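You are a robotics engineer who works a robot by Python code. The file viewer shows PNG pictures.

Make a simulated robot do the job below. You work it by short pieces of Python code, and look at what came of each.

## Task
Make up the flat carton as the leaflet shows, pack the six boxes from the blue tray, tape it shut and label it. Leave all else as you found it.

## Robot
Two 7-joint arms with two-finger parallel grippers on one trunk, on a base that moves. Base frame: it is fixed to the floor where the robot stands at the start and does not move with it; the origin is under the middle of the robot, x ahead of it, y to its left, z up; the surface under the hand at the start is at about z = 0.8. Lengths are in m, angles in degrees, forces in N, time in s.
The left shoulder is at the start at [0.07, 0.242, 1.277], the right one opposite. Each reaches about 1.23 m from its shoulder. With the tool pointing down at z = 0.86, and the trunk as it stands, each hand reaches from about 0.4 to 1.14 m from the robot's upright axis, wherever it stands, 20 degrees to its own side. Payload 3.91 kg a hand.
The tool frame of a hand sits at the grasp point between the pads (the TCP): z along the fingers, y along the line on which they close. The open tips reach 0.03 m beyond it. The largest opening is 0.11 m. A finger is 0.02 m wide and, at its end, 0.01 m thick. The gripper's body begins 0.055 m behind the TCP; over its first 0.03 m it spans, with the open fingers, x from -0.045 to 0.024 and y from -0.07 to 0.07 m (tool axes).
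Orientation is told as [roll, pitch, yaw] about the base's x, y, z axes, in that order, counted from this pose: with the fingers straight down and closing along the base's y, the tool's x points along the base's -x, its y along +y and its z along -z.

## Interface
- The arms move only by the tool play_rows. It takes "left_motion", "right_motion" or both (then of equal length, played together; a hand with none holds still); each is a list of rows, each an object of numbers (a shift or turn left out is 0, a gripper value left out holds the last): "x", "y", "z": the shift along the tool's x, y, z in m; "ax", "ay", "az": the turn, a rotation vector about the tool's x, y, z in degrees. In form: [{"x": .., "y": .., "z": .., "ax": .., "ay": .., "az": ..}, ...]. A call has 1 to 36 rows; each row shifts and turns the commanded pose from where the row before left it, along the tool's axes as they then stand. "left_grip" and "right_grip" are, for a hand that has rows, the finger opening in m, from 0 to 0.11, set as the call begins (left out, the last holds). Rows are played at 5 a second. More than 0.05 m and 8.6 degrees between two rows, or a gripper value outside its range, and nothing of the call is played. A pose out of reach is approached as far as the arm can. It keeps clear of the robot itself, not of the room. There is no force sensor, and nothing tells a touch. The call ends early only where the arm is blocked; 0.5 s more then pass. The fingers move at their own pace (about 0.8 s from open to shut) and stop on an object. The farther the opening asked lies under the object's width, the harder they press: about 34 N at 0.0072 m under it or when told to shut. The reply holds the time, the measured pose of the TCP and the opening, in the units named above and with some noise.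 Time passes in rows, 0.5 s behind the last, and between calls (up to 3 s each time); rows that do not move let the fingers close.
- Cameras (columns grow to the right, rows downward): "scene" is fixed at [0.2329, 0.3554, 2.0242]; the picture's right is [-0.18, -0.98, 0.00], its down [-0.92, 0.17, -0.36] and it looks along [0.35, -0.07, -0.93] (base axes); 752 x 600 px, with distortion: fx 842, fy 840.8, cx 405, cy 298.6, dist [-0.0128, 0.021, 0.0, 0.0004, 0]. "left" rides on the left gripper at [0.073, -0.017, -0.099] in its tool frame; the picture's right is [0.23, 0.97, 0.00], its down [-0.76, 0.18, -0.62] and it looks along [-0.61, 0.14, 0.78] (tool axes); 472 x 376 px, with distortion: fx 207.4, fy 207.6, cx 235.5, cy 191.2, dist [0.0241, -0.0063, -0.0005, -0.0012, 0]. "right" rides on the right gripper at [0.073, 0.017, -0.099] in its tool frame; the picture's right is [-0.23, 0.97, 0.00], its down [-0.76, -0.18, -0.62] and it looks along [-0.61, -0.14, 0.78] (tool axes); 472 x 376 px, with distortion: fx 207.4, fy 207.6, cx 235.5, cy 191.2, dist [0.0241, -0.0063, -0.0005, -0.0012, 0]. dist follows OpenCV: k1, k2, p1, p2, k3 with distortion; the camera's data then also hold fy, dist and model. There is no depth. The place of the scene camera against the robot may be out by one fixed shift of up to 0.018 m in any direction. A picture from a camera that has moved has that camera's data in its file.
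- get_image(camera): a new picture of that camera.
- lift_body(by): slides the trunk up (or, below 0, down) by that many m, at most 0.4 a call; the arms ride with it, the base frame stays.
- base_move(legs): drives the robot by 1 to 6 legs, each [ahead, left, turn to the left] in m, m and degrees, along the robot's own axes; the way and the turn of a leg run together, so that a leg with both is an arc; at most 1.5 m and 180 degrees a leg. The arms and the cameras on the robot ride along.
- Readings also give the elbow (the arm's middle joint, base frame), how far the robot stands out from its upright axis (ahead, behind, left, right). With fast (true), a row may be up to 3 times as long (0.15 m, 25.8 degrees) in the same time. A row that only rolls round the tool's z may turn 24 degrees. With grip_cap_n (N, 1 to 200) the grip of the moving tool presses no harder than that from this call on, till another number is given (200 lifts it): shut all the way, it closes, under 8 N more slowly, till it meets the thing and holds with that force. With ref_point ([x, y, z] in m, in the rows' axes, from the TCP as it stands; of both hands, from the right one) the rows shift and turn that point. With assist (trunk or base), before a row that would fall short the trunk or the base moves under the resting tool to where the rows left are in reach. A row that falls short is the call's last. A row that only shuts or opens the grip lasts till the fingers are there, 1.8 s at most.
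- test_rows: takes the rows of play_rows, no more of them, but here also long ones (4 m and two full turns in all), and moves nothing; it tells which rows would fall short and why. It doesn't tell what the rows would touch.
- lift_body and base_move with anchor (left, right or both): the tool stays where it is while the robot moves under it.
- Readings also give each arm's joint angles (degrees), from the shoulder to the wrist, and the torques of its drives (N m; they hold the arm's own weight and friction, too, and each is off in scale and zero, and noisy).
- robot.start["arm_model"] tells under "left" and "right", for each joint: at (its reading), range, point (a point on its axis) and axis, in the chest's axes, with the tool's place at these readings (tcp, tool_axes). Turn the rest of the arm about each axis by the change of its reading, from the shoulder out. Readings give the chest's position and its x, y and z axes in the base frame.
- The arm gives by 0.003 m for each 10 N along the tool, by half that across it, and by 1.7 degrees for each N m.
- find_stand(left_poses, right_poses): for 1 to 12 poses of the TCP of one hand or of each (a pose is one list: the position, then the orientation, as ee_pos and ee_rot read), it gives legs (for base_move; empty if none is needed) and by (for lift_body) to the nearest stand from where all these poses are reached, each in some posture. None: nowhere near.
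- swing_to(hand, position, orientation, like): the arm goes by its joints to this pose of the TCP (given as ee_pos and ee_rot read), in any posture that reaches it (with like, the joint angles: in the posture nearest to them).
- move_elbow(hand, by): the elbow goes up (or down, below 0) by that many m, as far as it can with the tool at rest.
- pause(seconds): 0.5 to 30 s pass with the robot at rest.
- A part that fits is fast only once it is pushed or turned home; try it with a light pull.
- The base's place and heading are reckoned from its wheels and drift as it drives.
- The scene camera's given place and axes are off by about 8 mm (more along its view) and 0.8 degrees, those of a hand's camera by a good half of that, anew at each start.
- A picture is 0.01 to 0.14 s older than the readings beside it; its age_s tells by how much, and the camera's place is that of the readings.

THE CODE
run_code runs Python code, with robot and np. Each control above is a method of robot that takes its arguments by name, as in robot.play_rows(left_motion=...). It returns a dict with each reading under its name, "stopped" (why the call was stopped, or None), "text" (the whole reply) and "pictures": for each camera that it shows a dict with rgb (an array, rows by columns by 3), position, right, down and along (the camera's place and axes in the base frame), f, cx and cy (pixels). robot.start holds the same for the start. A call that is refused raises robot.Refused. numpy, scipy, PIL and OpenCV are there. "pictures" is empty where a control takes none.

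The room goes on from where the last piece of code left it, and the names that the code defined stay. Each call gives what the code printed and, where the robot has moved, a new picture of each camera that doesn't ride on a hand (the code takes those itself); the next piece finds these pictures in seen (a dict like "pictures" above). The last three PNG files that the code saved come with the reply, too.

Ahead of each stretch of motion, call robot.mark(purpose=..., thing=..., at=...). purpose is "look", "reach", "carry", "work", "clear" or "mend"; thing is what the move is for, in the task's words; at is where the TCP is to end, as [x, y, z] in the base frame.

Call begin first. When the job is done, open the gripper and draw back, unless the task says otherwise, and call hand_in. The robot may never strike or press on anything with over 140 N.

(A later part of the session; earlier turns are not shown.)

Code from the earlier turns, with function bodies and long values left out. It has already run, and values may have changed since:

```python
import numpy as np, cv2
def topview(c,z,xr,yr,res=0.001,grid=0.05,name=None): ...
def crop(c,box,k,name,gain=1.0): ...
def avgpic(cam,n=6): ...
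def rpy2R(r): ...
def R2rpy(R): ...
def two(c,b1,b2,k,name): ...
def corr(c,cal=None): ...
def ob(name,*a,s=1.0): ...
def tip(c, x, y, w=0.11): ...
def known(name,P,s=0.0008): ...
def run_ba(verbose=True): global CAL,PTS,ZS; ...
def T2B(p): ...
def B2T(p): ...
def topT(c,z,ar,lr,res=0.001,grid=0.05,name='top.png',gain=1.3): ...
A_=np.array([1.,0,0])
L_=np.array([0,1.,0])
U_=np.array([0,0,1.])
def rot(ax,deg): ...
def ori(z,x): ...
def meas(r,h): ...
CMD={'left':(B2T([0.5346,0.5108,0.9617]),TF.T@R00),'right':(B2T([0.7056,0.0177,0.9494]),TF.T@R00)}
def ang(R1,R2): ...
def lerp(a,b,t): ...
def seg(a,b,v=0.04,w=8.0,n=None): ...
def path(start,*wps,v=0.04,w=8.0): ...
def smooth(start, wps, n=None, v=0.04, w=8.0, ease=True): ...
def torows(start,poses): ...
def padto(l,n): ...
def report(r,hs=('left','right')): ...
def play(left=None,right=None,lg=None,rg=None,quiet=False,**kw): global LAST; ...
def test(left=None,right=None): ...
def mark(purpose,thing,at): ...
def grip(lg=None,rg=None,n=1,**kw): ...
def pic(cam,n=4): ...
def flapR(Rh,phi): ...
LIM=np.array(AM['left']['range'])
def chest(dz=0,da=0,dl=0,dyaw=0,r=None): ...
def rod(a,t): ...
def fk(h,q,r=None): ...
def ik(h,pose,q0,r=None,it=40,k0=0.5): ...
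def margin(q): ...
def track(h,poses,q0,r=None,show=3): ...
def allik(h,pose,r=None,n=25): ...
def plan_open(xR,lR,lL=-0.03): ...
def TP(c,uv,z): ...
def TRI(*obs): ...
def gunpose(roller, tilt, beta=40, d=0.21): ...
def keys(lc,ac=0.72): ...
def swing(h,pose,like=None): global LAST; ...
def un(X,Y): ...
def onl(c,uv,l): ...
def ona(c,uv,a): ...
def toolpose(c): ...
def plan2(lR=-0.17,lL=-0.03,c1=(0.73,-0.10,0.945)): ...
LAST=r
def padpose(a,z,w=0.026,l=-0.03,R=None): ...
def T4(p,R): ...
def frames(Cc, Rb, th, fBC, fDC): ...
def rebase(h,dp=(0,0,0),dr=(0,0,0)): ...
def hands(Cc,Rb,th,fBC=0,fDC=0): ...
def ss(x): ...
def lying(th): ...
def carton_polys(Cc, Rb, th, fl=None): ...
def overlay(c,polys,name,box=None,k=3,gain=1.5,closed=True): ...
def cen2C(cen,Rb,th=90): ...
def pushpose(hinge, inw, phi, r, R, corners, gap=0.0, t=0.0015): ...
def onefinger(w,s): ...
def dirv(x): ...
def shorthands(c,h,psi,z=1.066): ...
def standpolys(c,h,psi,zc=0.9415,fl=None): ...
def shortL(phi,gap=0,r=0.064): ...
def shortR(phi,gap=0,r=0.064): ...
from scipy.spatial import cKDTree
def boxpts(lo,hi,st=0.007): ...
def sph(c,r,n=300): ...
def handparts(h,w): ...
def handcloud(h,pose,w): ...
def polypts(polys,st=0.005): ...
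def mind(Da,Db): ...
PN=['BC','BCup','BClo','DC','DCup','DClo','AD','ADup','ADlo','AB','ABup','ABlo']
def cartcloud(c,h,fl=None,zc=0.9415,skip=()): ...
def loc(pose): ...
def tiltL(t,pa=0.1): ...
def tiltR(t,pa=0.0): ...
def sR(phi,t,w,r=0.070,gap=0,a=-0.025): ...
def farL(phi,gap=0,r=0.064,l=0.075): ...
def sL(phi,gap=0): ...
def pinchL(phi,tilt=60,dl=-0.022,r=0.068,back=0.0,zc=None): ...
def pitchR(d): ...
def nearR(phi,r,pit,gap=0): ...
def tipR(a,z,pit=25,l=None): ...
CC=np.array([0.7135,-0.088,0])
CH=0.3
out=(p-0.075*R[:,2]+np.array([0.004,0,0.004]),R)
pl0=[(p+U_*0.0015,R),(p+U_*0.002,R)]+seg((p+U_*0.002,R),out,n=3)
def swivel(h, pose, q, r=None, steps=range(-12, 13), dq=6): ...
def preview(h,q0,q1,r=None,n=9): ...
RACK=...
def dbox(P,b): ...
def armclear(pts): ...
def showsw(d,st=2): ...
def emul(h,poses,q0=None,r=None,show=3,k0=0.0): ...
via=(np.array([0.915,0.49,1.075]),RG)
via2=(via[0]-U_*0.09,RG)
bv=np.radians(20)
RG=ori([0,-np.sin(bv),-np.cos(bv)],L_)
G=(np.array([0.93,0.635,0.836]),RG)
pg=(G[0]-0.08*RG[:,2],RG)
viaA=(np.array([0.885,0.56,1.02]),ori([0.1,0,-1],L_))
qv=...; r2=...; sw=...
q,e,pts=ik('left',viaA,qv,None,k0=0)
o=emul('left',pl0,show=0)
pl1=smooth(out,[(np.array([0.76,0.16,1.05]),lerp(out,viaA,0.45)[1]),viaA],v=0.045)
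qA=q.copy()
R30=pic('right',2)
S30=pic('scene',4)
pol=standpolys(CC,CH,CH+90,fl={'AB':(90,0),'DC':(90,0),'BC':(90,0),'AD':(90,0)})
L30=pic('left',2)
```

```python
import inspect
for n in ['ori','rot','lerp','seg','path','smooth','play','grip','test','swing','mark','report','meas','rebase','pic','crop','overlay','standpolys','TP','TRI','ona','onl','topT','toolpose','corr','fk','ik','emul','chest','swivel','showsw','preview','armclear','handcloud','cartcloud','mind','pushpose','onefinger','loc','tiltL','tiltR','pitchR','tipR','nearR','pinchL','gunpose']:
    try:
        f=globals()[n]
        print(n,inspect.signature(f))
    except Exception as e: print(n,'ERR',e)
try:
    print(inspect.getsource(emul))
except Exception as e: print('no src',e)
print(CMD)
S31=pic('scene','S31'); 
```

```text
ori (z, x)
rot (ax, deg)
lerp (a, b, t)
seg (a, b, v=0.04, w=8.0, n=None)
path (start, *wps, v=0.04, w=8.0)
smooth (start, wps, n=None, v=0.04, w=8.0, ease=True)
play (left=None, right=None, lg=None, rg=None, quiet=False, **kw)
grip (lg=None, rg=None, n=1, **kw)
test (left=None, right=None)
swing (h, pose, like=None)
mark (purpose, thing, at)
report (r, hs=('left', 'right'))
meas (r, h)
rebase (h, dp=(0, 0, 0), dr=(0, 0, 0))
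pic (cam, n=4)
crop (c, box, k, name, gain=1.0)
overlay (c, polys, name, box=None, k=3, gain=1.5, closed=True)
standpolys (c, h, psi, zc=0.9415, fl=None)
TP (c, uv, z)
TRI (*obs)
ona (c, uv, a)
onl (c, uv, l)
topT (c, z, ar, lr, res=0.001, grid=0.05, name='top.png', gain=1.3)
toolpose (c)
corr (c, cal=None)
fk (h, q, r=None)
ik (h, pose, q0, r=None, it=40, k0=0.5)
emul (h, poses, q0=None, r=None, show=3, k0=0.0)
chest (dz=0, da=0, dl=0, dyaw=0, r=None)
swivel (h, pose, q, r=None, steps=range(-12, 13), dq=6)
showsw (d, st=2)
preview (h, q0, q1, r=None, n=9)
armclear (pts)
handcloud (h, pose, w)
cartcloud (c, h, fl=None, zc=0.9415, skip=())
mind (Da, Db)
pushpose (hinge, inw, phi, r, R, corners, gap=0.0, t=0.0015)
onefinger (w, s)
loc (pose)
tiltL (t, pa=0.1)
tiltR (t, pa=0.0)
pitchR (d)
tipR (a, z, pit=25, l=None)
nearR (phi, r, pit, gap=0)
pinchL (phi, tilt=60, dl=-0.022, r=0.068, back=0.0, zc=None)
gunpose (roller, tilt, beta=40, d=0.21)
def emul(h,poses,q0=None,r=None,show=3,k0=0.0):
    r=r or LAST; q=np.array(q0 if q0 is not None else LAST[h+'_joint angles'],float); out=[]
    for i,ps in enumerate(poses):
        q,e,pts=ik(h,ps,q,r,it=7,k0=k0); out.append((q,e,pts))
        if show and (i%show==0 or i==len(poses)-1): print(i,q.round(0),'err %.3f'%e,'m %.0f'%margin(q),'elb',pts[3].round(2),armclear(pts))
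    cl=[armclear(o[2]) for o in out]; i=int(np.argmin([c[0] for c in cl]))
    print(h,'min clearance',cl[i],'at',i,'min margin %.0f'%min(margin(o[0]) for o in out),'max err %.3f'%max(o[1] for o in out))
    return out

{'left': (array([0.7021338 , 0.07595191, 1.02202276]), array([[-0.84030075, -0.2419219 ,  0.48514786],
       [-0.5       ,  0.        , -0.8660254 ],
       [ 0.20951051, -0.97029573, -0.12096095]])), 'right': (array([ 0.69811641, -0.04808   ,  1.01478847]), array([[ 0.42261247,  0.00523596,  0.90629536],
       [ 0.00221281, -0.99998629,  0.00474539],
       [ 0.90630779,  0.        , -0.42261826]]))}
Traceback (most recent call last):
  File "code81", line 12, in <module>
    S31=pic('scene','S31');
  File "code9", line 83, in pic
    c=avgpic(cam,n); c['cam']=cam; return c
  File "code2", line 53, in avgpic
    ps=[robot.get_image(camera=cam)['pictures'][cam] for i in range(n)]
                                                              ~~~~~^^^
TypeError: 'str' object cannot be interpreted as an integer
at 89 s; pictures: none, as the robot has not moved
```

```python
print(LIM, RACK, PN)
S31=pic('scene'); R31=pic('right'); L31=pic('left')
crop(S31,(0,0,752,600),2,'a.png',1.3); crop(R31,(0,0,472,376),3,'b.png',1.3); crop(L31,(0,0,472,376),3,'c.png',1.3)
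```

```text
[[ -66.  170.]
 [ -23.  147.]
 [-147.  147.]
 [   2.  144.]
 [-164.  164.]
 [-115.  115.]
 [-172.  172.]] {'upright': ((0.497, 0.617, 0), (0.54, 0.665, 1.85)), 'beam_lo': ((-0.6, 0.617, 0.897), (0.54, 1.1, 0.948)), 'beam_hi': ((-0.6, 0.617, 1.315), (0.54, 1.1, 1.368)), 'beam_top': ((-0.6, 0.617, 1.73), (0.54, 1.1, 1.85)), 'rolls': ((0.0, 0.69, 0.94), (0.41, 0.78, 1.05)), 'table': ((0.546, -0.42, 0.72), (1.17, 0.77, 0.8)), 'tray': ((0.585, 0.275, 0.8), (0.795, 0.745, 0.85))} ['BC', 'BCup', 'BClo', 'DC', 'DCup', 'DClo', 'AD', 'ADup', 'ADlo', 'AB', 'ABup', 'ABlo']
at 89 s; pictures: a.png, b.png, c.png
```

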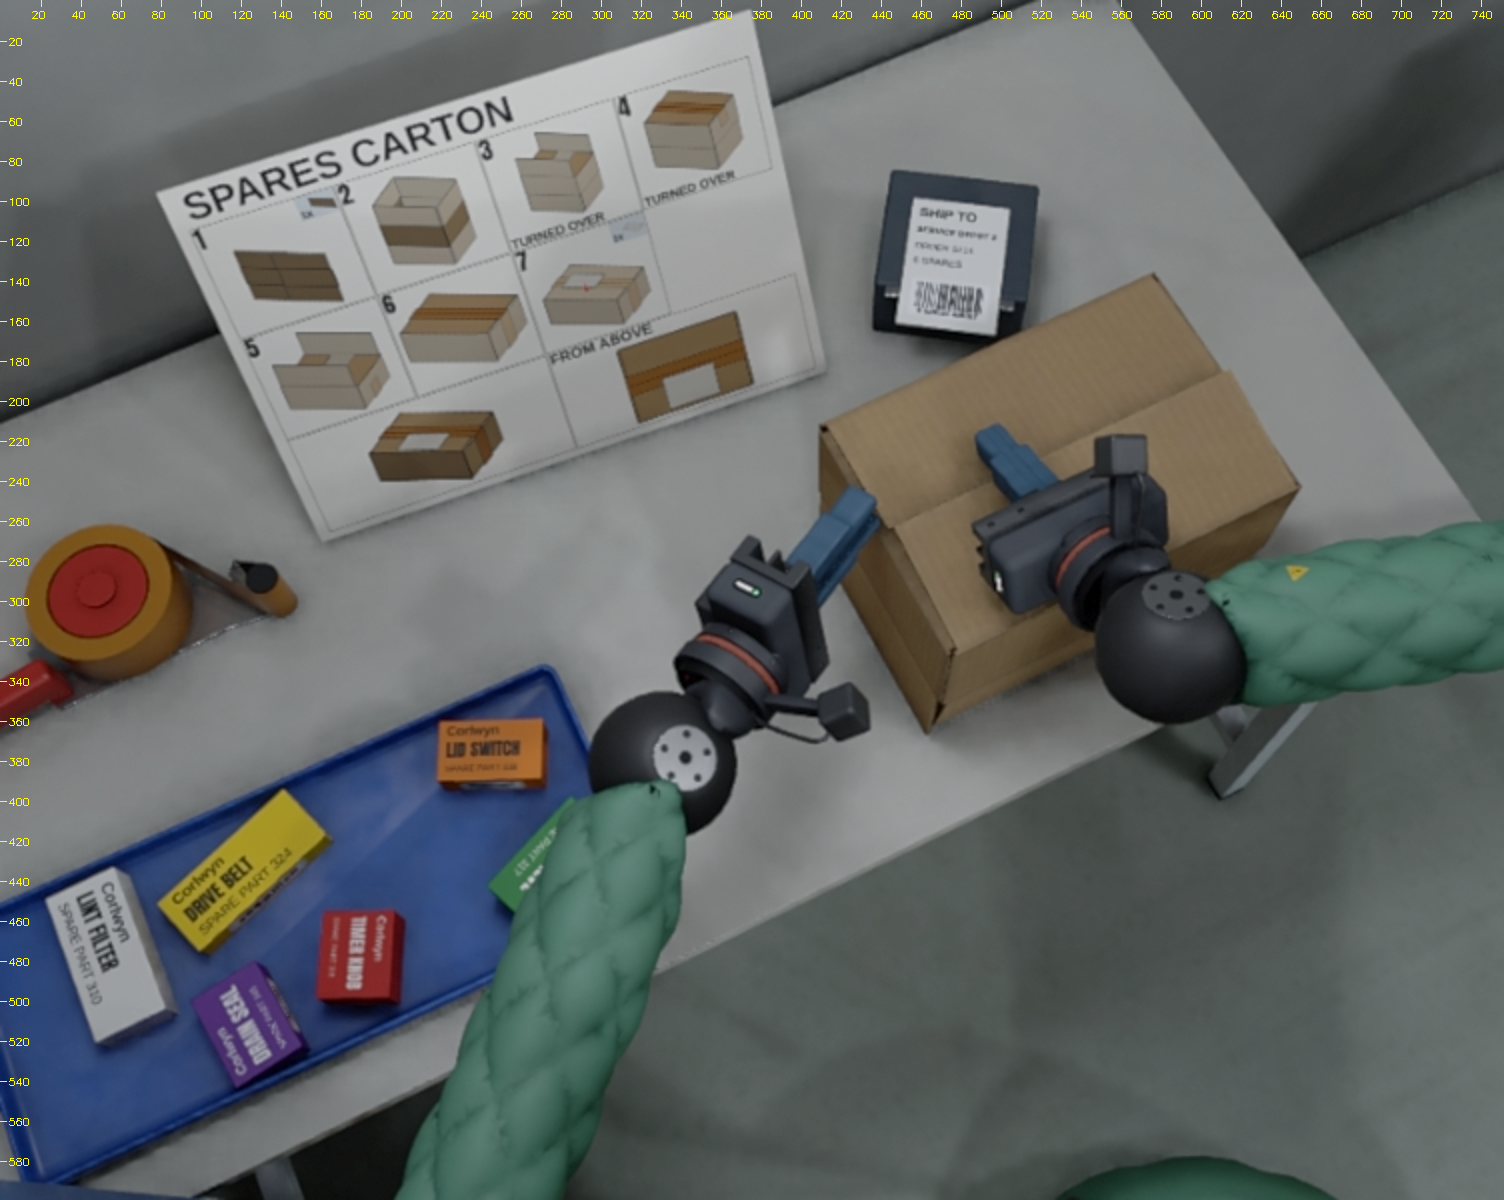

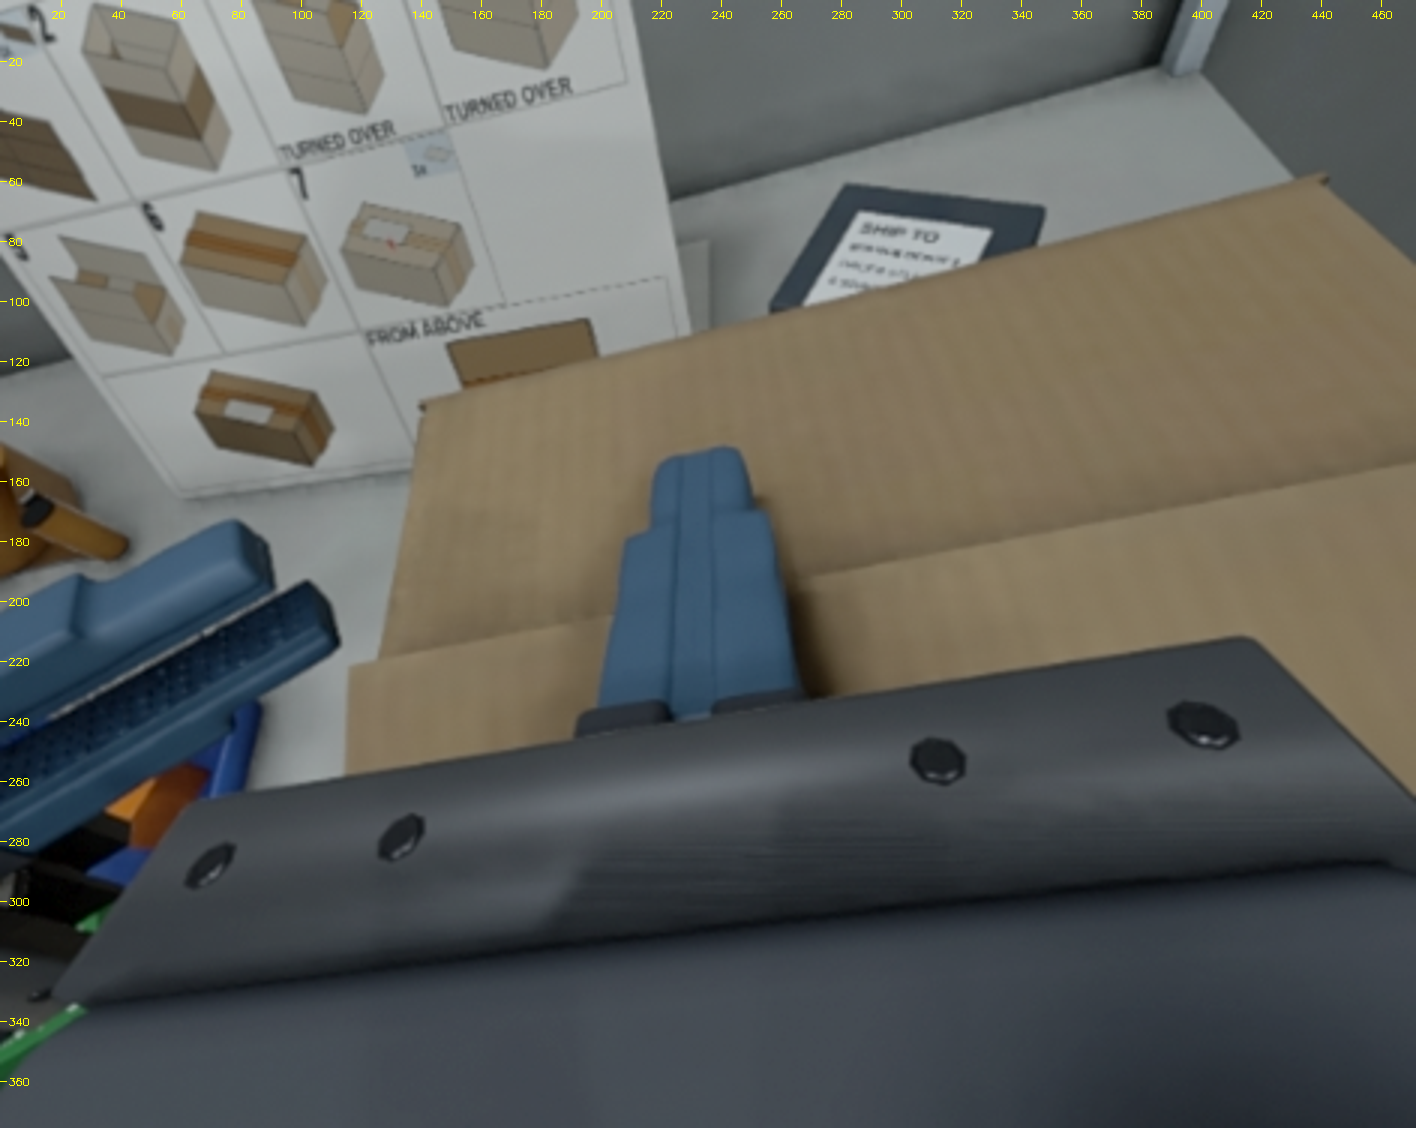

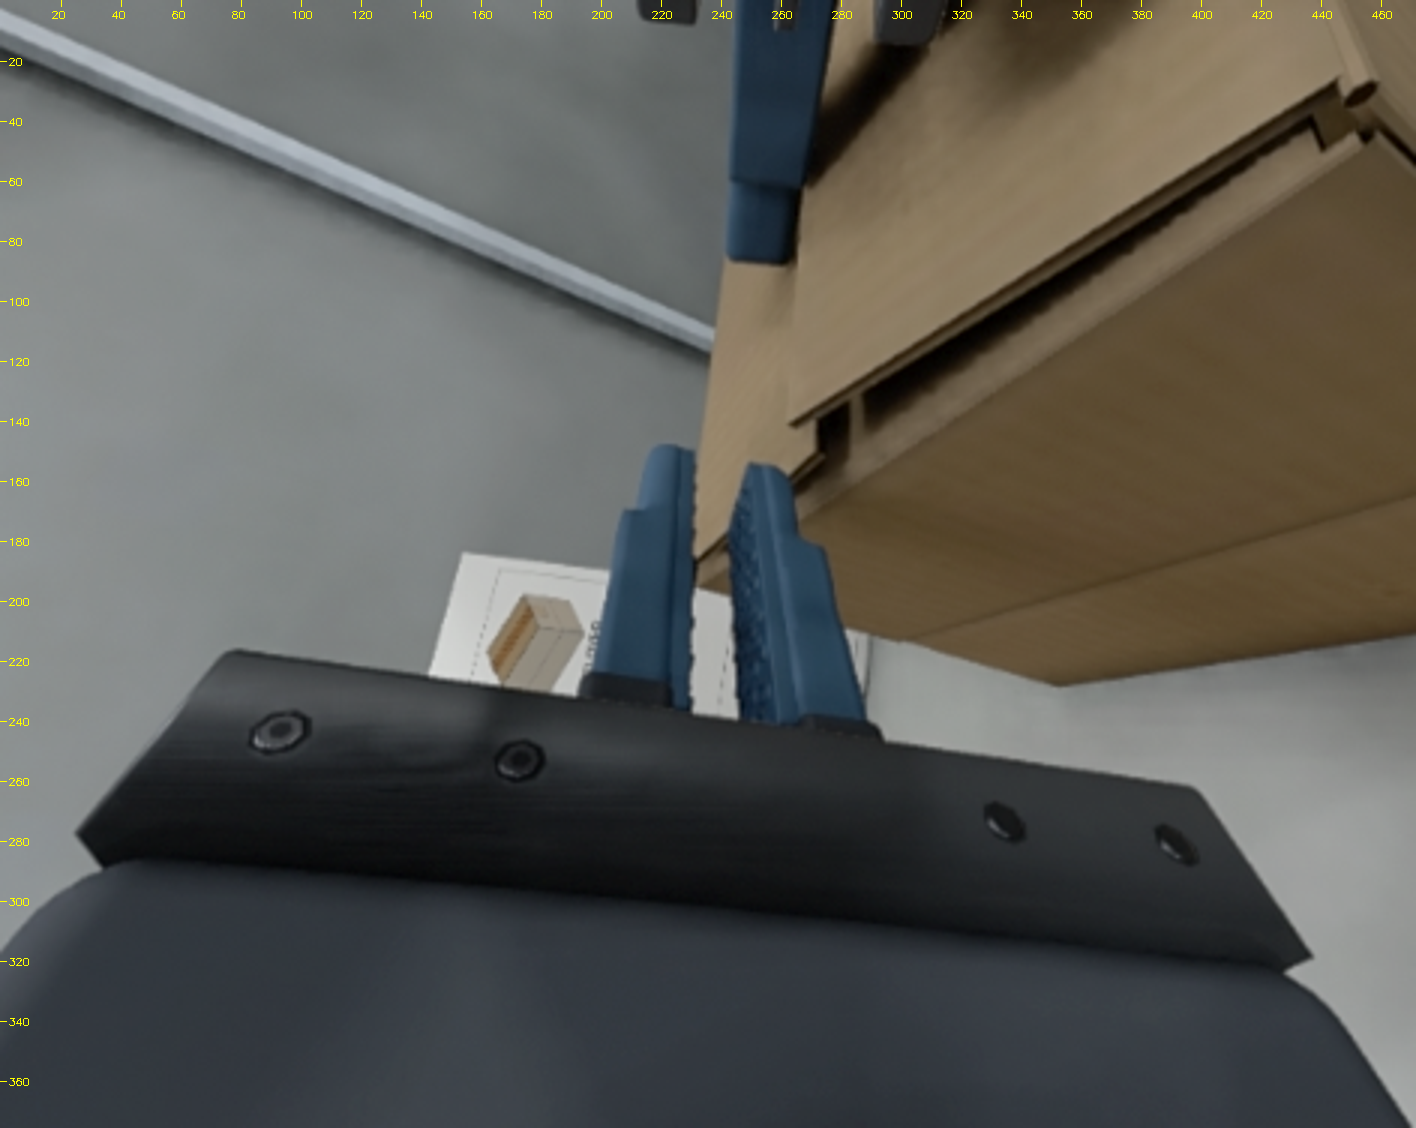

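```python
print(viaA, qA)
q0=np.array(LAST['left_joint angles'],float)
for t in np.linspace(0,1,11):
    p,R,pts,_=fk('left',q0+(np.array(qA)-q0)*t)
    hc=handcloud('left',(p,R),0.011)
    allp=np.vstack(list(hc.values()))
    print(p.round(3),'z',R[:,2].round(2),'x',R[:,0].round(2),'elb',pts[3].round(2),armclear(pts),'hand zmin %.3f amax %.3f'%(allp[:,2].min(),allp[:,0].max()), mind(hc,cartcloud((0.703,-0.089),0.3,{n:(90,0) for n in ('BC','DC','AD','AB')}))[0])
crop(S31,(0,240,180,390),8,'a.png',1.5)
```

```text
(array([0.885, 0.56 , 1.02 ]), array([[ 0.        ,  0.99503719,  0.09950372],
       [ 1.        , -0.        ,  0.        ],
       [ 0.        ,  0.09950372, -0.99503719]])) [  32.0733437    16.99323744   43.68557114   79.79855918   -8.48390162
 -109.03092251 -122.42465832]
[0.697 0.075 1.027] z [ 0.49 -0.86 -0.12] x [-0.84 -0.5   0.2 ] elb [0.25 0.59 1.08] (np.float64(0.042), 'rolls') hand zmin 0.970 amax 0.724 (20, 'fing', 'ADup')
[0.759 0.1   1.053] z [ 0.5  -0.85 -0.16] x [-0.85 -0.45 -0.29] elb [0.26 0.56 1.06] (np.float64(0.063), 'beam_lo') hand zmin 0.998 amax 0.785 (53, 'fing', 'AB')
[0.819 0.138 1.075] z [ 0.55 -0.79 -0.25] x [-0.69 -0.27 -0.67] elb [0.29 0.54 1.05] (np.float64(0.064), 'beam_lo') hand zmin 1.030 amax 0.849 (104, 'fing', 'BC')
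[0.875 0.19  1.093] z [ 0.63 -0.7  -0.34] x [-0.48 -0.   -0.88] elb [0.31 0.51 1.04] (np.float64(0.074), 'beam_lo') hand zmin 1.045 amax 0.907 (170, 'fing', 'BC')
[0.921 0.254 1.106] z [ 0.7  -0.56 -0.44] x [-0.32  0.31 -0.9 ] elb [0.33 0.48 1.03] (np.float64(0.091), 'beam_lo') hand zmin 1.060 amax 0.954 (238, 'body', 'AB')
[0.953 0.326 1.112] z [ 0.74 -0.4  -0.54] x [-0.25  0.59 -0.77] elb [0.35 0.46 1.02] (np.float64(0.113), 'beam_lo') hand zmin 1.082 amax 0.987 (303, 'body', 'BC')
[0.969 0.398 1.11 ] z [ 0.72 -0.23 -0.65] x [-0.25  0.79 -0.56] elb [0.38 0.43 1.02] (np.float64(0.124), 'upright') hand zmin 1.078 amax 1.002 (358, 'body', 'BC')
[0.967 0.465 1.097] z [ 0.65 -0.08 -0.76] x [-0.26  0.91 -0.32] elb [0.4  0.4  1.02] (np.float64(0.13), 'upright') hand zmin 1.064 amax 0.999 (411, 'body', 'AB')
[0.949 0.517 1.076] z [ 0.51  0.01 -0.86] x [-0.23  0.96 -0.12] elb [0.43 0.37 1.02] (np.float64(0.139), 'upright') hand zmin 1.042 amax 0.979 (454, 'body', 'AB')
[0.921 0.55  1.048] z [ 0.32  0.04 -0.95] x [-0.14  0.99 -0.  ] elb [0.45 0.34 1.03] (np.float64(0.151), 'upright') hand zmin 1.015 amax 0.963 (478, 'body', 'AB')
[0.886 0.56  1.019] z [ 0.1 -0.  -1. ] x [-0.  1. -0.] elb [0.47 0.31 1.04] (np.float64(0.155), 'tray') hand zmin 0.988 amax 0.941 (483, 'body', 'AB')
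at 89 s; pictures: a.png
```

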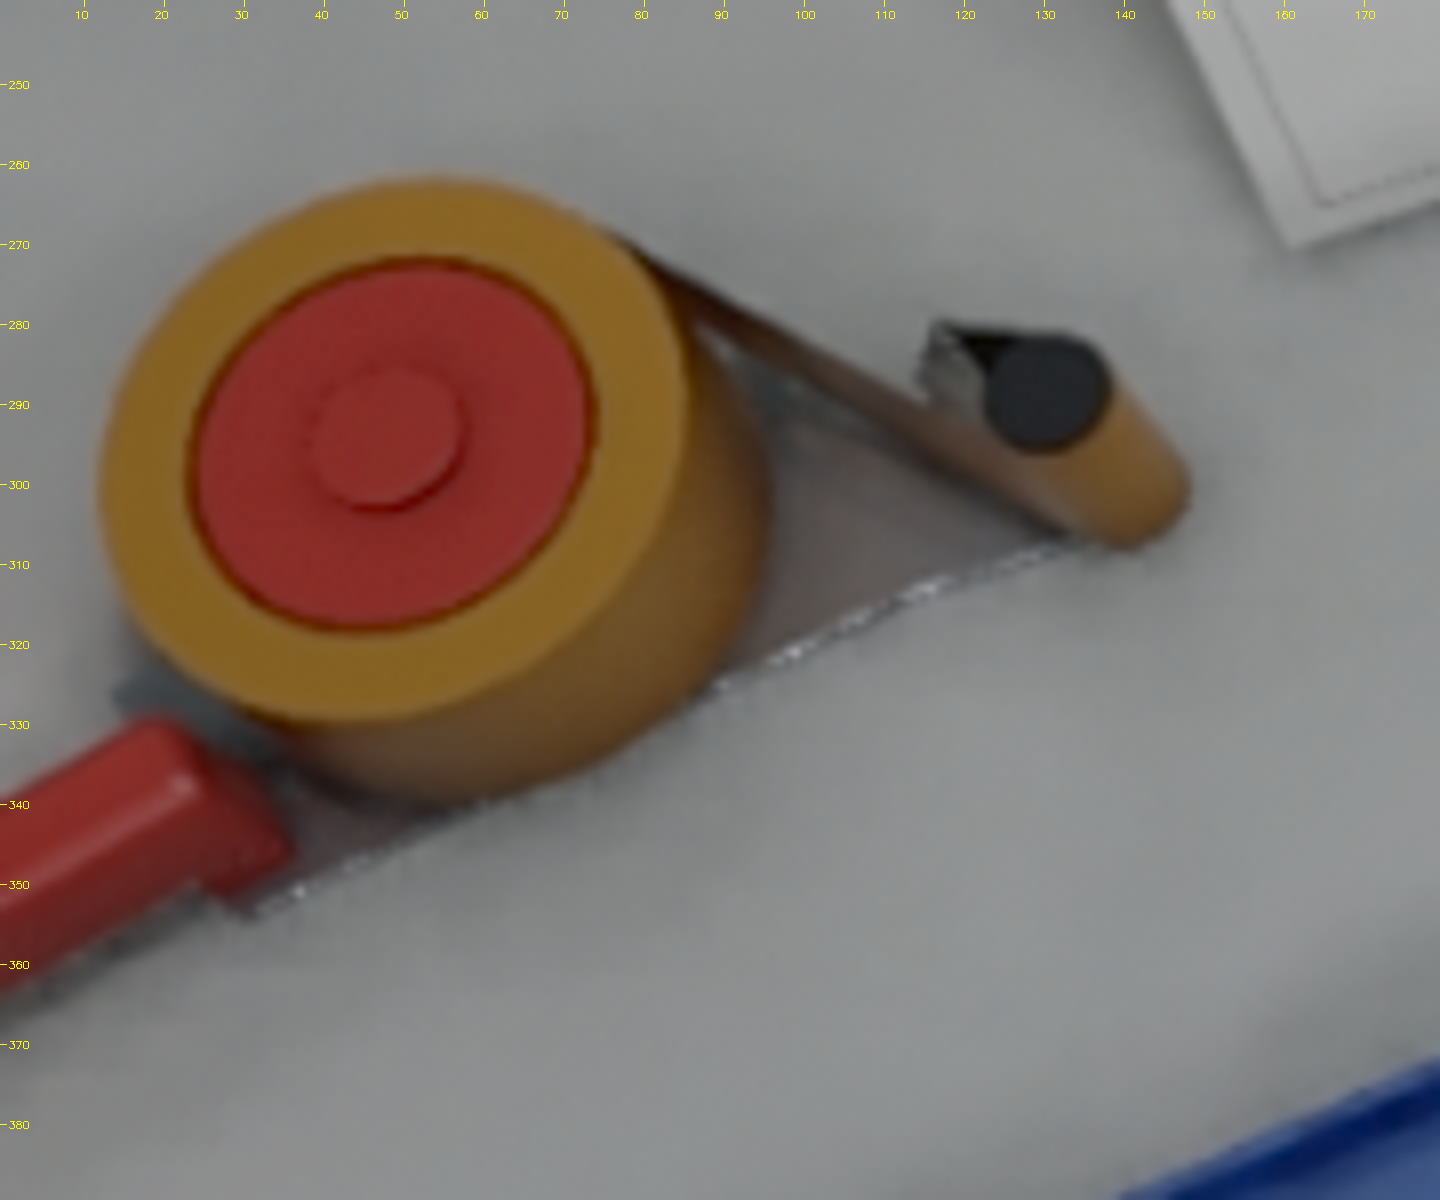

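```python
mark('reach','tape gun',(0.93,0.635,0.836))
r=swing('left',viaA,qA)
L32=pic('left'); S32=pic('scene')
crop(L32,(0,0,472,376),3,'a.png',1.3)
```

```text
left p [0.8842 0.56   1.0194] err mm [-0.8  0.  -0.6] rot err [ 0.1  0.  -0.1] w 0.0109 q [33.3, 14.9, 46.5, 82.2, -12.1, -109.7, -125.7] tq [32.11, 22.42, -4.99, 15.18, -0.34, -0.37, -0.09] elb [0.48 0.28 1.04]
t 93.7 stopped None chest [0.0125, 0.0049, 1.4563]
at 94 s; pictures: scene, a.png
```

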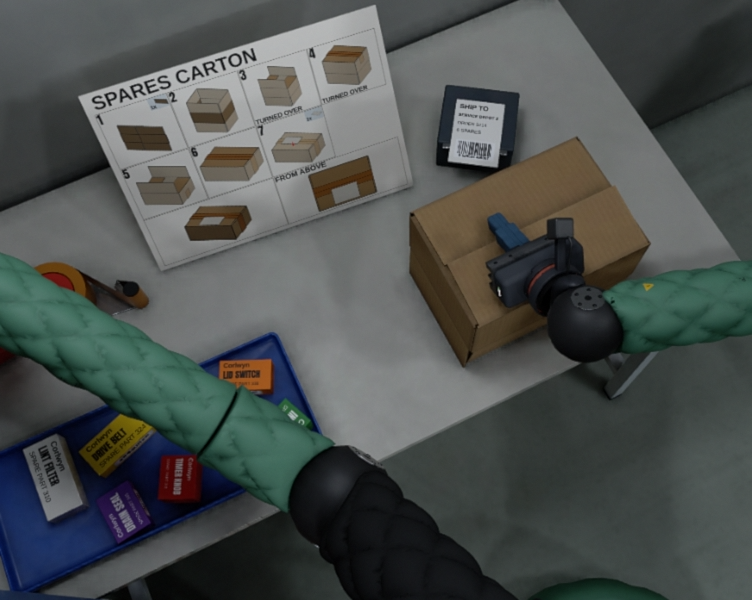

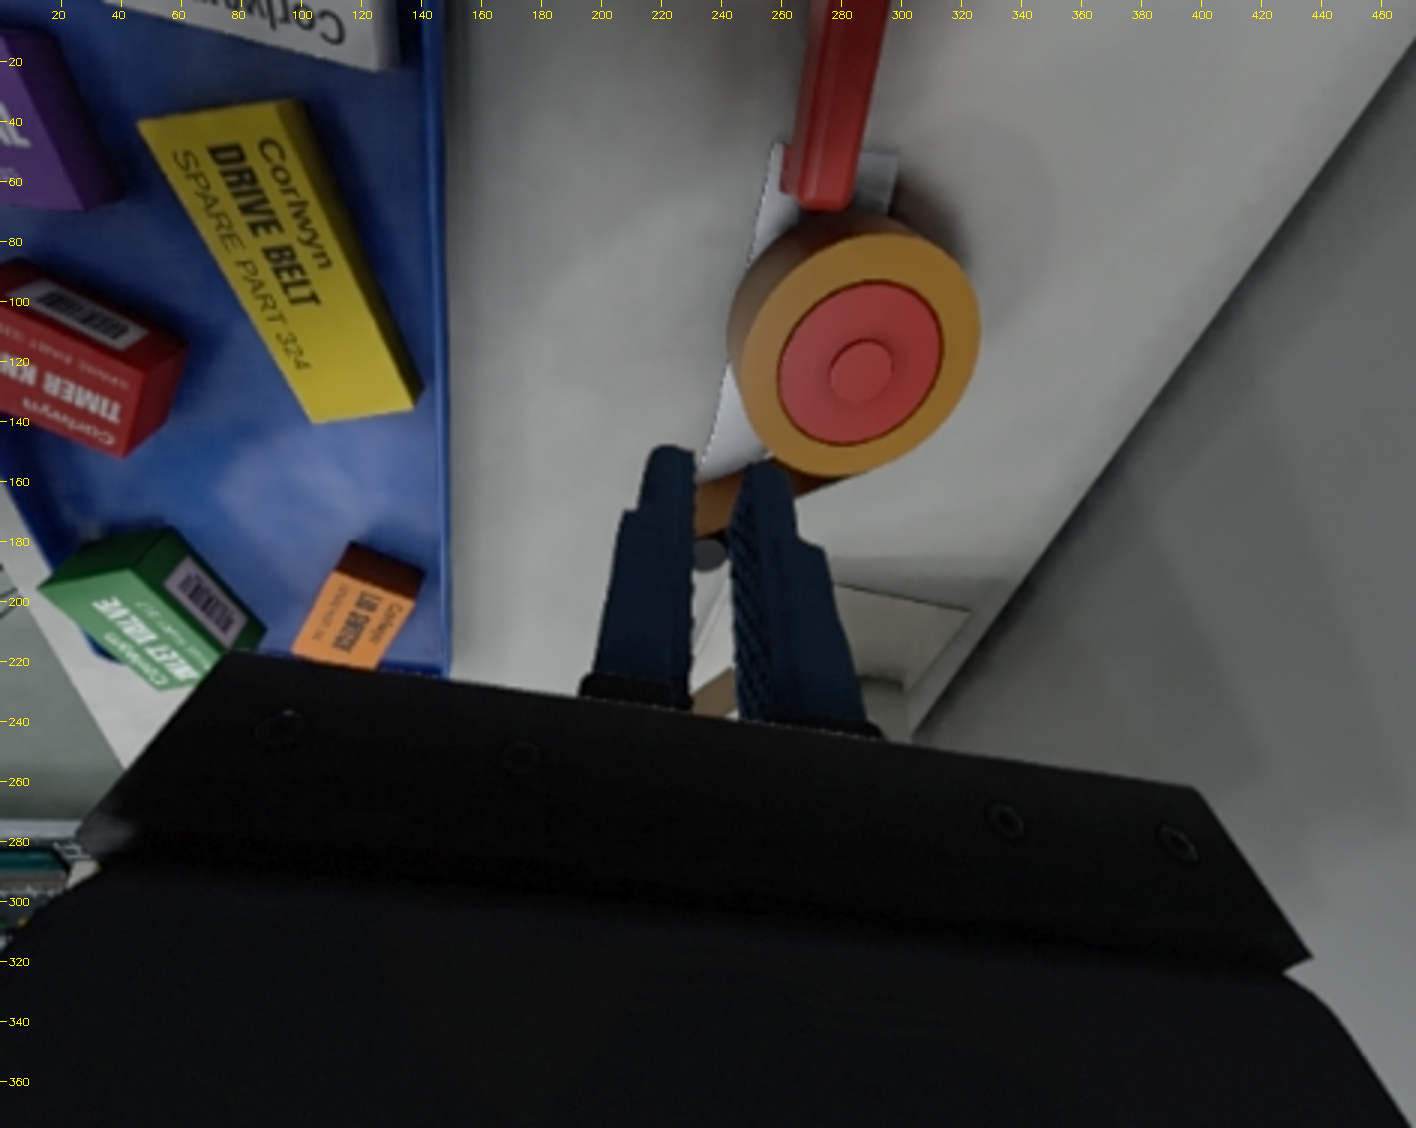

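```python
L32=pic('left',8)
crop(L32,(200,0,340,200),7,'a.png',1.5)
topT(L32,0.845,(0.85,1.05),(0.40,0.72),res=0.0003,grid=0.02,name='b.png')
topT(S31,0.845,(0.85,1.05),(0.40,0.72),res=0.0003,grid=0.02,name='c.png')
print(TRI((L32,(287,123)),(S31,(48,293.7))))
print(TRI((L32,(235.5,183.5)),(S31,(130,288.5))))
```

```text
(array([0.97401065, 0.54973721, 0.85049742]), [array([-0.4, -0.2]), array([-0.1, -0.4])])
(array([0.92882592, 0.43868735, 0.84880656]), [array([-0.3, -0.2]), array([-0.1, -0.4])])
at 94 s; pictures: a.png, b.png, c.png
```

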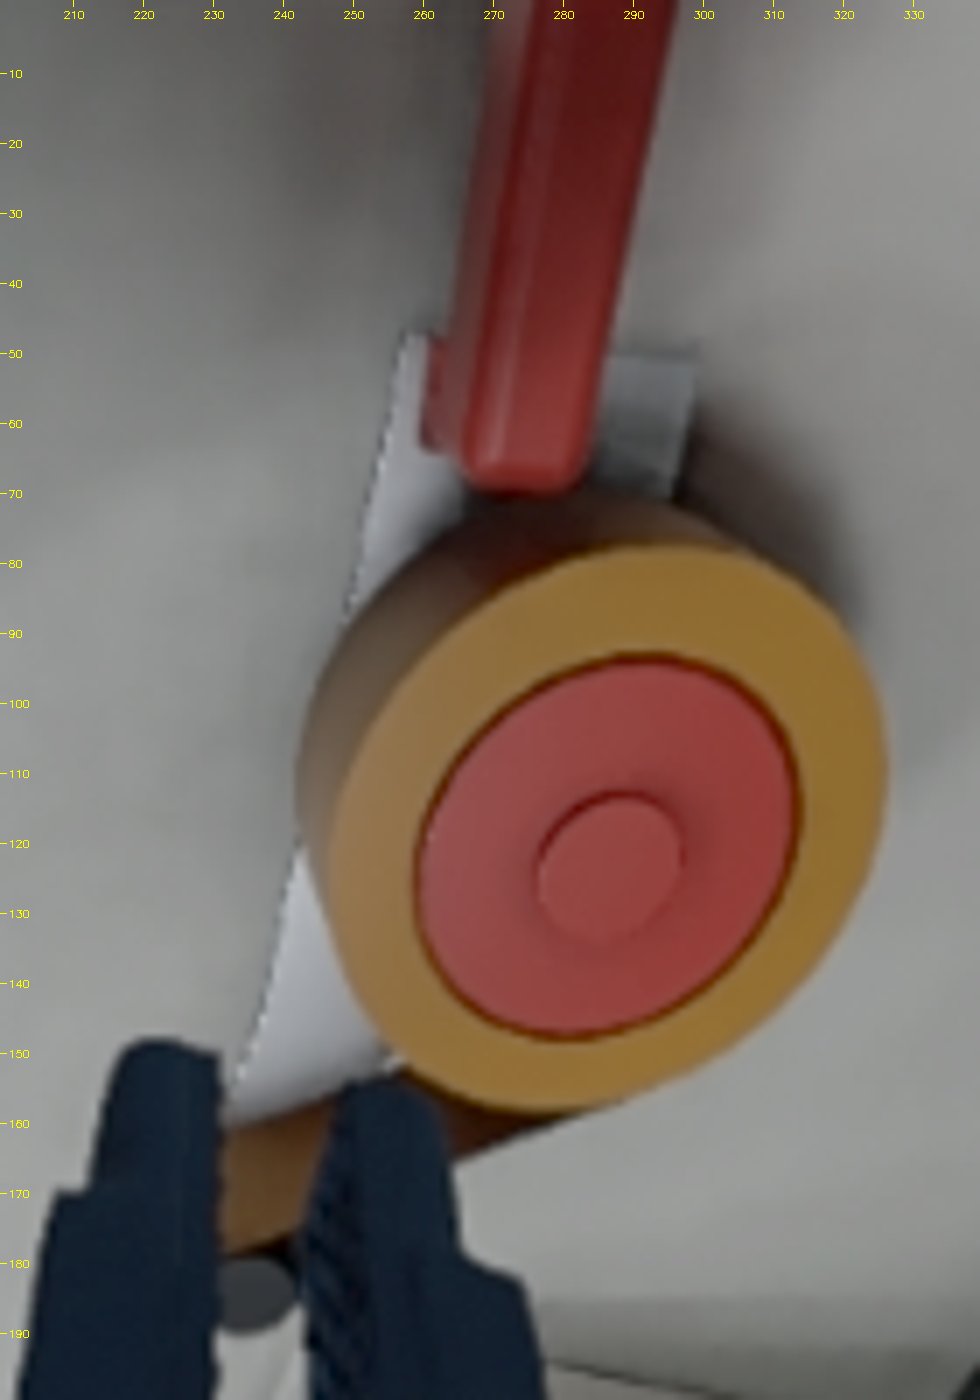

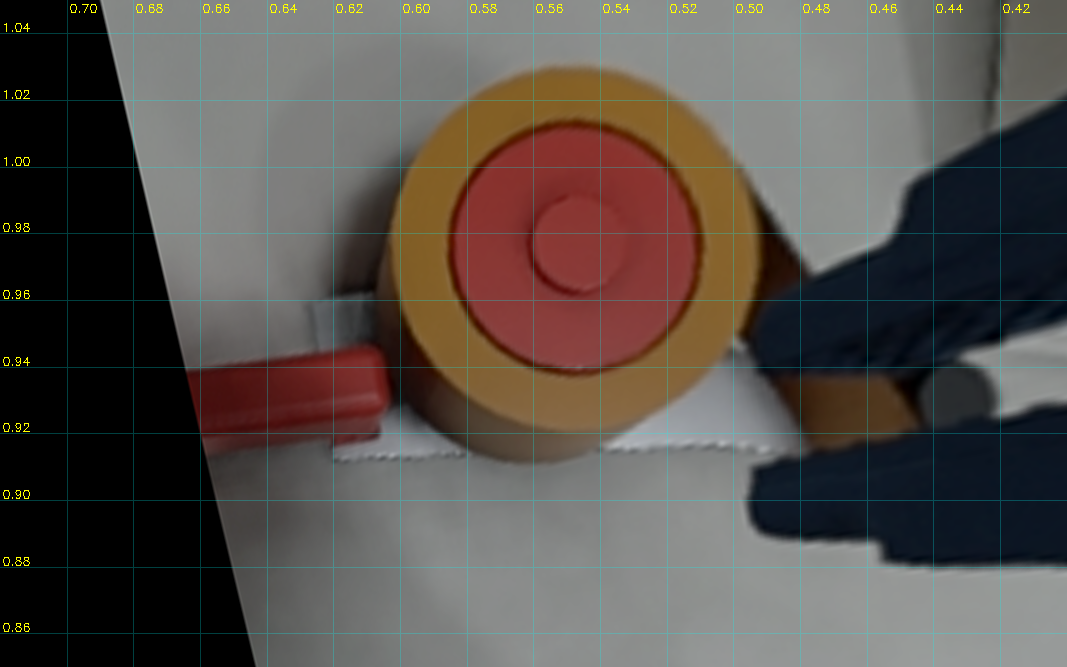

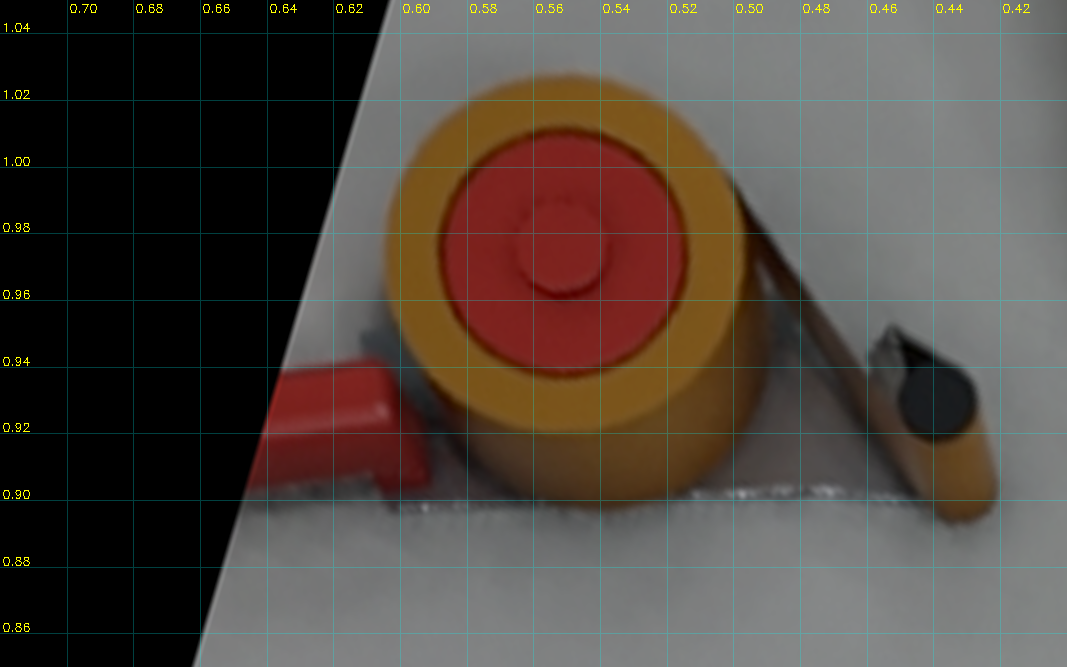

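```python
he=np.array([-0.148,0.989,0]); he/=np.linalg.norm(he); hb=np.array([he[1],-he[0],0])
ROL0=np.array([0.9288,0.4387,0.828])
GUN0=(ROL0,np.c_[hb,he,U_])   # axes b,e,n
def mul(A,B): return (A[0]+A[1]@B[0],A[1]@B[1])
def inv(A): return (-A[1].T@A[0],A[1].T)
def grasp_gun(e=0.2,tl=20,dz=0.0085,b=0.0293):
    z=-he*np.sin(np.radians(tl))-U_*np.cos(np.radians(tl))
    return (ROL0+he*e+hb*b+U_*dz,ori(z,he))
G=grasp_gun(); print(G)
REL=mul(inv(GUN0),G)
def gunT(rol,tilt,yaw=0,pit=0):
    R=rot(U_,yaw)@rot(L_,pit)@rot(A_,-tilt)@np.c_[-L_,U_,-A_]
    return (np.array(rol,float),R)
def gp(rol,tilt,yaw=0,pit=0): return mul(gunT(rol,tilt,yaw,pit),REL)
print(gunT((0,0,0),30)[1][:,1])
pg=(G[0]-0.06*G[1][:,2],G[1])
tr=smooth(CMD['left'],[pg,G])
o=emul('left',tr,show=2)
_=test(tr)
def caps(pts): return np.vstack([np.linspace(pts[1],pts[3],16),np.linspace(pts[3],pts[5],16)]), np.r_[np.full(16,0.065),np.linspace(0.062,0.053,16)]
def armarm(ptsL,poseL,ptsR,poseR,wl=0.024,wr=0.0):
    cl,rl=caps(ptsL); cr,rr=caps(ptsR)
    hl=np.vstack(list(handcloud('left',poseL,wl).values())); hr=np.vstack(list(handcloud('right',poseR,wr).values()))
    d1=(np.linalg.norm(cl[:,None]-cr[None],axis=2)-rl[:,None]-rr[None]).min()
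    d2=(cKDTree(hl).query(cr)[0]-rr).min(); d3=(cKDTree(hr).query(cl)[0]-rl).min(); d4=cKDTree(hr).query(hl)[0].min()
    return np.round([d1,d2,d3,d4],3)
qR=np.array(LAST['right_joint angles'],float); pR,RR,ptsR,_=fk('right',qR); print(qR,ptsR.round(2))
showsw(swivel('right',(pR,RR),qR))
```

```text
(array([0.92817771, 0.64083387, 0.8365    ]), array([[-0.13907277,  0.98898764,  0.05061835],
       [ 0.92934439,  0.14799815, -0.33825369],
       [-0.34202014,  0.        , -0.93969262]]))
[0.        0.5       0.8660254]
0 [  35.   16.   48.   76.  -11. -108. -125.] err 0.000 m 7 elb [0.49 0.3  1.05] (np.float64(0.158), 'tray')
2 [  38.   21.   53.   61.   -8. -104. -124.] err 0.000 m 11 elb [0.51 0.34 1.08] (np.float64(0.137), 'upright')
4 [  43.   29.   57.   39.   -6.  -96. -123.] err 0.000 m 19 elb [0.53 0.4  1.14] (np.float64(0.1), 'upright')
6 [  43.   31.   57.   30.   -5.  -89. -122.] err 0.000 m 26 elb [0.53 0.41 1.14] (np.float64(0.098), 'upright')
left min clearance (np.float64(0.098), 'upright') at 5 min margin 7 max err 0.000
every row is in reach
[ 51.   20.5 -90.  109.7 -14.  -74.2 -96.6] [[ 0.03 -0.17  1.46]
 [ 0.   -0.25  1.46]
 [ 0.1  -0.34  1.36]
 [ 0.34 -0.51  1.13]
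 [ 0.42 -0.37  1.1 ]
 [ 0.52 -0.05  1.1 ]
 [ 0.57 -0.05  1.08]]
-12 [  -1.  -12.  -31.  110.  -24.  -49. -168.] m 4 elb [ 0.06 -0.13  0.93] (np.float64(0.238), 'table')
-10 [   4.   -4.  -38.  110.  -25.  -53. -156.] m 16 elb [ 0.08 -0.21  0.92] (np.float64(0.235), 'table')
-8 [  11.    4.  -46.  110.  -25.  -58. -144.] m 27 elb [ 0.12 -0.3   0.93] (np.float64(0.232), 'table')
-6 [  19.   11.  -55.  110.  -23.  -63. -132.] m 34 elb [ 0.17 -0.38  0.96] (np.float64(0.234), 'table')
-4 [  29.   16.  -66.  110.  -21.  -67. -120.] m 34 elb [ 0.23 -0.44  1.  ] (np.float64(0.239), 'table')
-2 [  40.   19.  -78.  110.  -18.  -71. -108.] m 34 elb [ 0.29 -0.49  1.06] (np.float64(0.248), 'table')
0 [ 51.  20. -90. 110. -14. -74. -97.] m 34 elb [ 0.34 -0.51  1.13] (np.float64(0.25), 'table')
2 [  62.   19. -102.  110.  -10.  -77.  -85.] m 34 elb [ 0.4  -0.52  1.2 ] (np.float64(0.25), 'table')
4 [  73.   16. -114.  110.   -5.  -78.  -73.] m 33 elb [ 0.45 -0.51  1.29] (np.float64(0.25), 'table')
6 [  83.   11. -125.  110.   -0.  -79.  -61.] m 22 elb [ 0.49 -0.47  1.37] (np.float64(0.25), 'table')
8 [  91.    4. -135.  110.    5.  -78.  -49.] m 12 elb [ 0.52 -0.41  1.44] (np.float64(0.25), 'table')
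10 [  99.   -5. -143.  110.   10.  -76.  -37.] m 4 elb [ 0.53 -0.34  1.51] (np.float64(0.25), 'table')
at 94 s; pictures: scene
```

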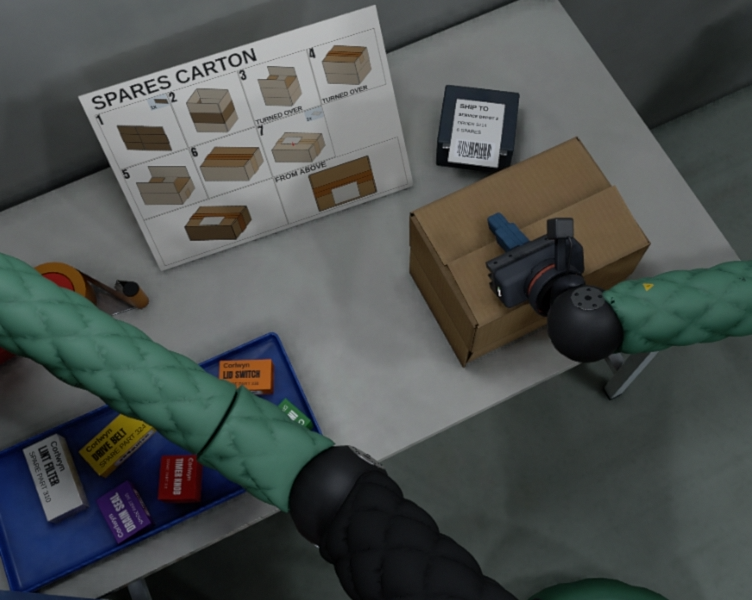

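```python
sa,cl_,zt=0.703,-0.089,0.9955; lr_,ll_=cl_-0.133,cl_+0.133; rr=0.012
def stroke(sa,lr_,ll_,zt,t0=-20,t1=0,t2=20,t3=65,dn=0.055,step=0.02):
    P=[]
    for z in np.linspace(zt-dn,zt,4): P.append(((sa,lr_-rr,z),t0))
    for k in (30,60,90): P.append(((sa,lr_-rr*np.cos(np.radians(k)),zt+rr*np.sin(np.radians(k))),t0+(t1-t0)*k/90))
    n=13
    for i in range(1,n+1): P.append(((sa,lr_+(ll_-lr_)*i/n,zt+rr),t1+(t2-t1)*i/n))
    for k in (30,60,90): P.append(((sa,ll_+rr*np.sin(np.radians(k)),zt+rr*np.cos(np.radians(k))),t2+(t3-t2)*k/90))
    for z in np.linspace(zt,zt-dn,4)[1:]: P.append(((sa,ll_+rr,z),t3))
    return P
P=stroke(sa,lr_,ll_,zt,t0=-20,t1=0,t2=45,t3=65)
poses=[gp(*p) for p in P]
qG=o[-1][0]
best=[]
for q0 in ([43,31,57,30,-5,-89,-122],[40,20,0,100,60,-40,-100],[60,20,0,100,-60,40,60],[60,20,-40,100,90,-40,-100],[80,30,-60,90,90,60,-100]):
    q,e,pts=ik('left',poses[0],q0); print(q.round(0),round(e,3),pts[3].round(2),armarm(pts,poses[0],ptsR,(pR,RR)))
q,e,pts=ik('left',poses[0],[43,31,57,30,-5,-89,-122])
for k,(qq,e,pts) in swivel('left',poses[0],q,steps=range(-30,31)).items():
    if k%2==0: print(k,qq.round(0),'m %.0f'%margin(qq),pts[3].round(2),armclear(pts),armarm(pts,poses[0],ptsR,(pR,RR)))
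```

```text
[  28.   -1.  -52.   99.  -47.  -92. -138.] 0.0 [0.39 0.09 0.99] [-0.104  0.01  -0.018  0.173]
[  36.    4.  -61.   99.  -38.  -99. -130.] 0.0 [0.46 0.12 1.03] [-0.101  0.01  -0.053  0.173]
[  97.   -2. -129.   99. -144.  100.  117.] 0.0 [0.64 0.01 1.5 ] [0.01  0.01  0.147 0.173]
[  68.   10.  -96.   99.   -0. -111.  -96.] 0.0 [0.63 0.13 1.25] [0.01  0.01  0.01  0.173]
[ 151.  -22. -146.  124.  163.   58. -171.] 0.554 [ 0.33 -0.08  1.87] [0.193 0.01  0.274 0.173]
-4 [  11.  -21.  -30.   99.  -67.  -68. -154.] m 2 [ 0.2  -0.03  0.97] (np.float64(0.277), 'table') [-0.1    0.01   0.108  0.173]
-2 [  18.  -11.  -40.   99.  -58.  -81. -147.] m 12 [0.29 0.04 0.97] (np.float64(0.235), 'table') [-0.097  0.01   0.052  0.173]
0 [  28.   -1.  -52.   99.  -47.  -92. -138.] m 22 [0.39 0.09 0.99] (np.float64(0.182), 'table') [-0.104  0.01  -0.018  0.173]
2 [  39.    5.  -64.   99.  -35. -101. -128.] m 14 [0.48 0.13 1.05] (np.float64(0.189), 'table') [-0.099  0.01  -0.055  0.173]
4 [  49.    9.  -76.   99.  -23. -107. -117.] m 8 [0.55 0.14 1.11] (np.float64(0.231), 'tray') [-0.069  0.01  -0.051  0.173]
6 [  60.   11.  -87.   99.  -11. -110. -106.] m 5 [0.6  0.14 1.19] (np.float64(0.297), 'tray') [-0.016  0.01  -0.016  0.173]
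8 [  69.   10.  -98.   99.    2. -111.  -95.] m 4 [0.64 0.13 1.26] (np.float64(0.328), 'table') [0.01  0.01  0.015 0.173]
10 [  79.    8. -109.   99.   13. -110.  -84.] m 5 [0.66 0.1  1.34] (np.float64(0.328), 'table') [0.01  0.01  0.057 0.173]
12 [  88.    4. -119.   99.   25. -106.  -73.] m 9 [0.66 0.06 1.42] (np.float64(0.328), 'table') [0.01  0.01  0.103 0.173]
14 [  97.   -3. -130.   99.   37. -100.  -62.] m 15 [0.64 0.01 1.5 ] (np.float64(0.328), 'table') [0.01  0.01  0.149 0.173]
16 [ 106.  -12. -140.   99.   49.  -90.  -52.] m 7 [ 0.59 -0.06  1.58] (np.float64(0.328), 'table') [0.01  0.01  0.185 0.173]
at 94 s; pictures: none, as the robot has not moved
```

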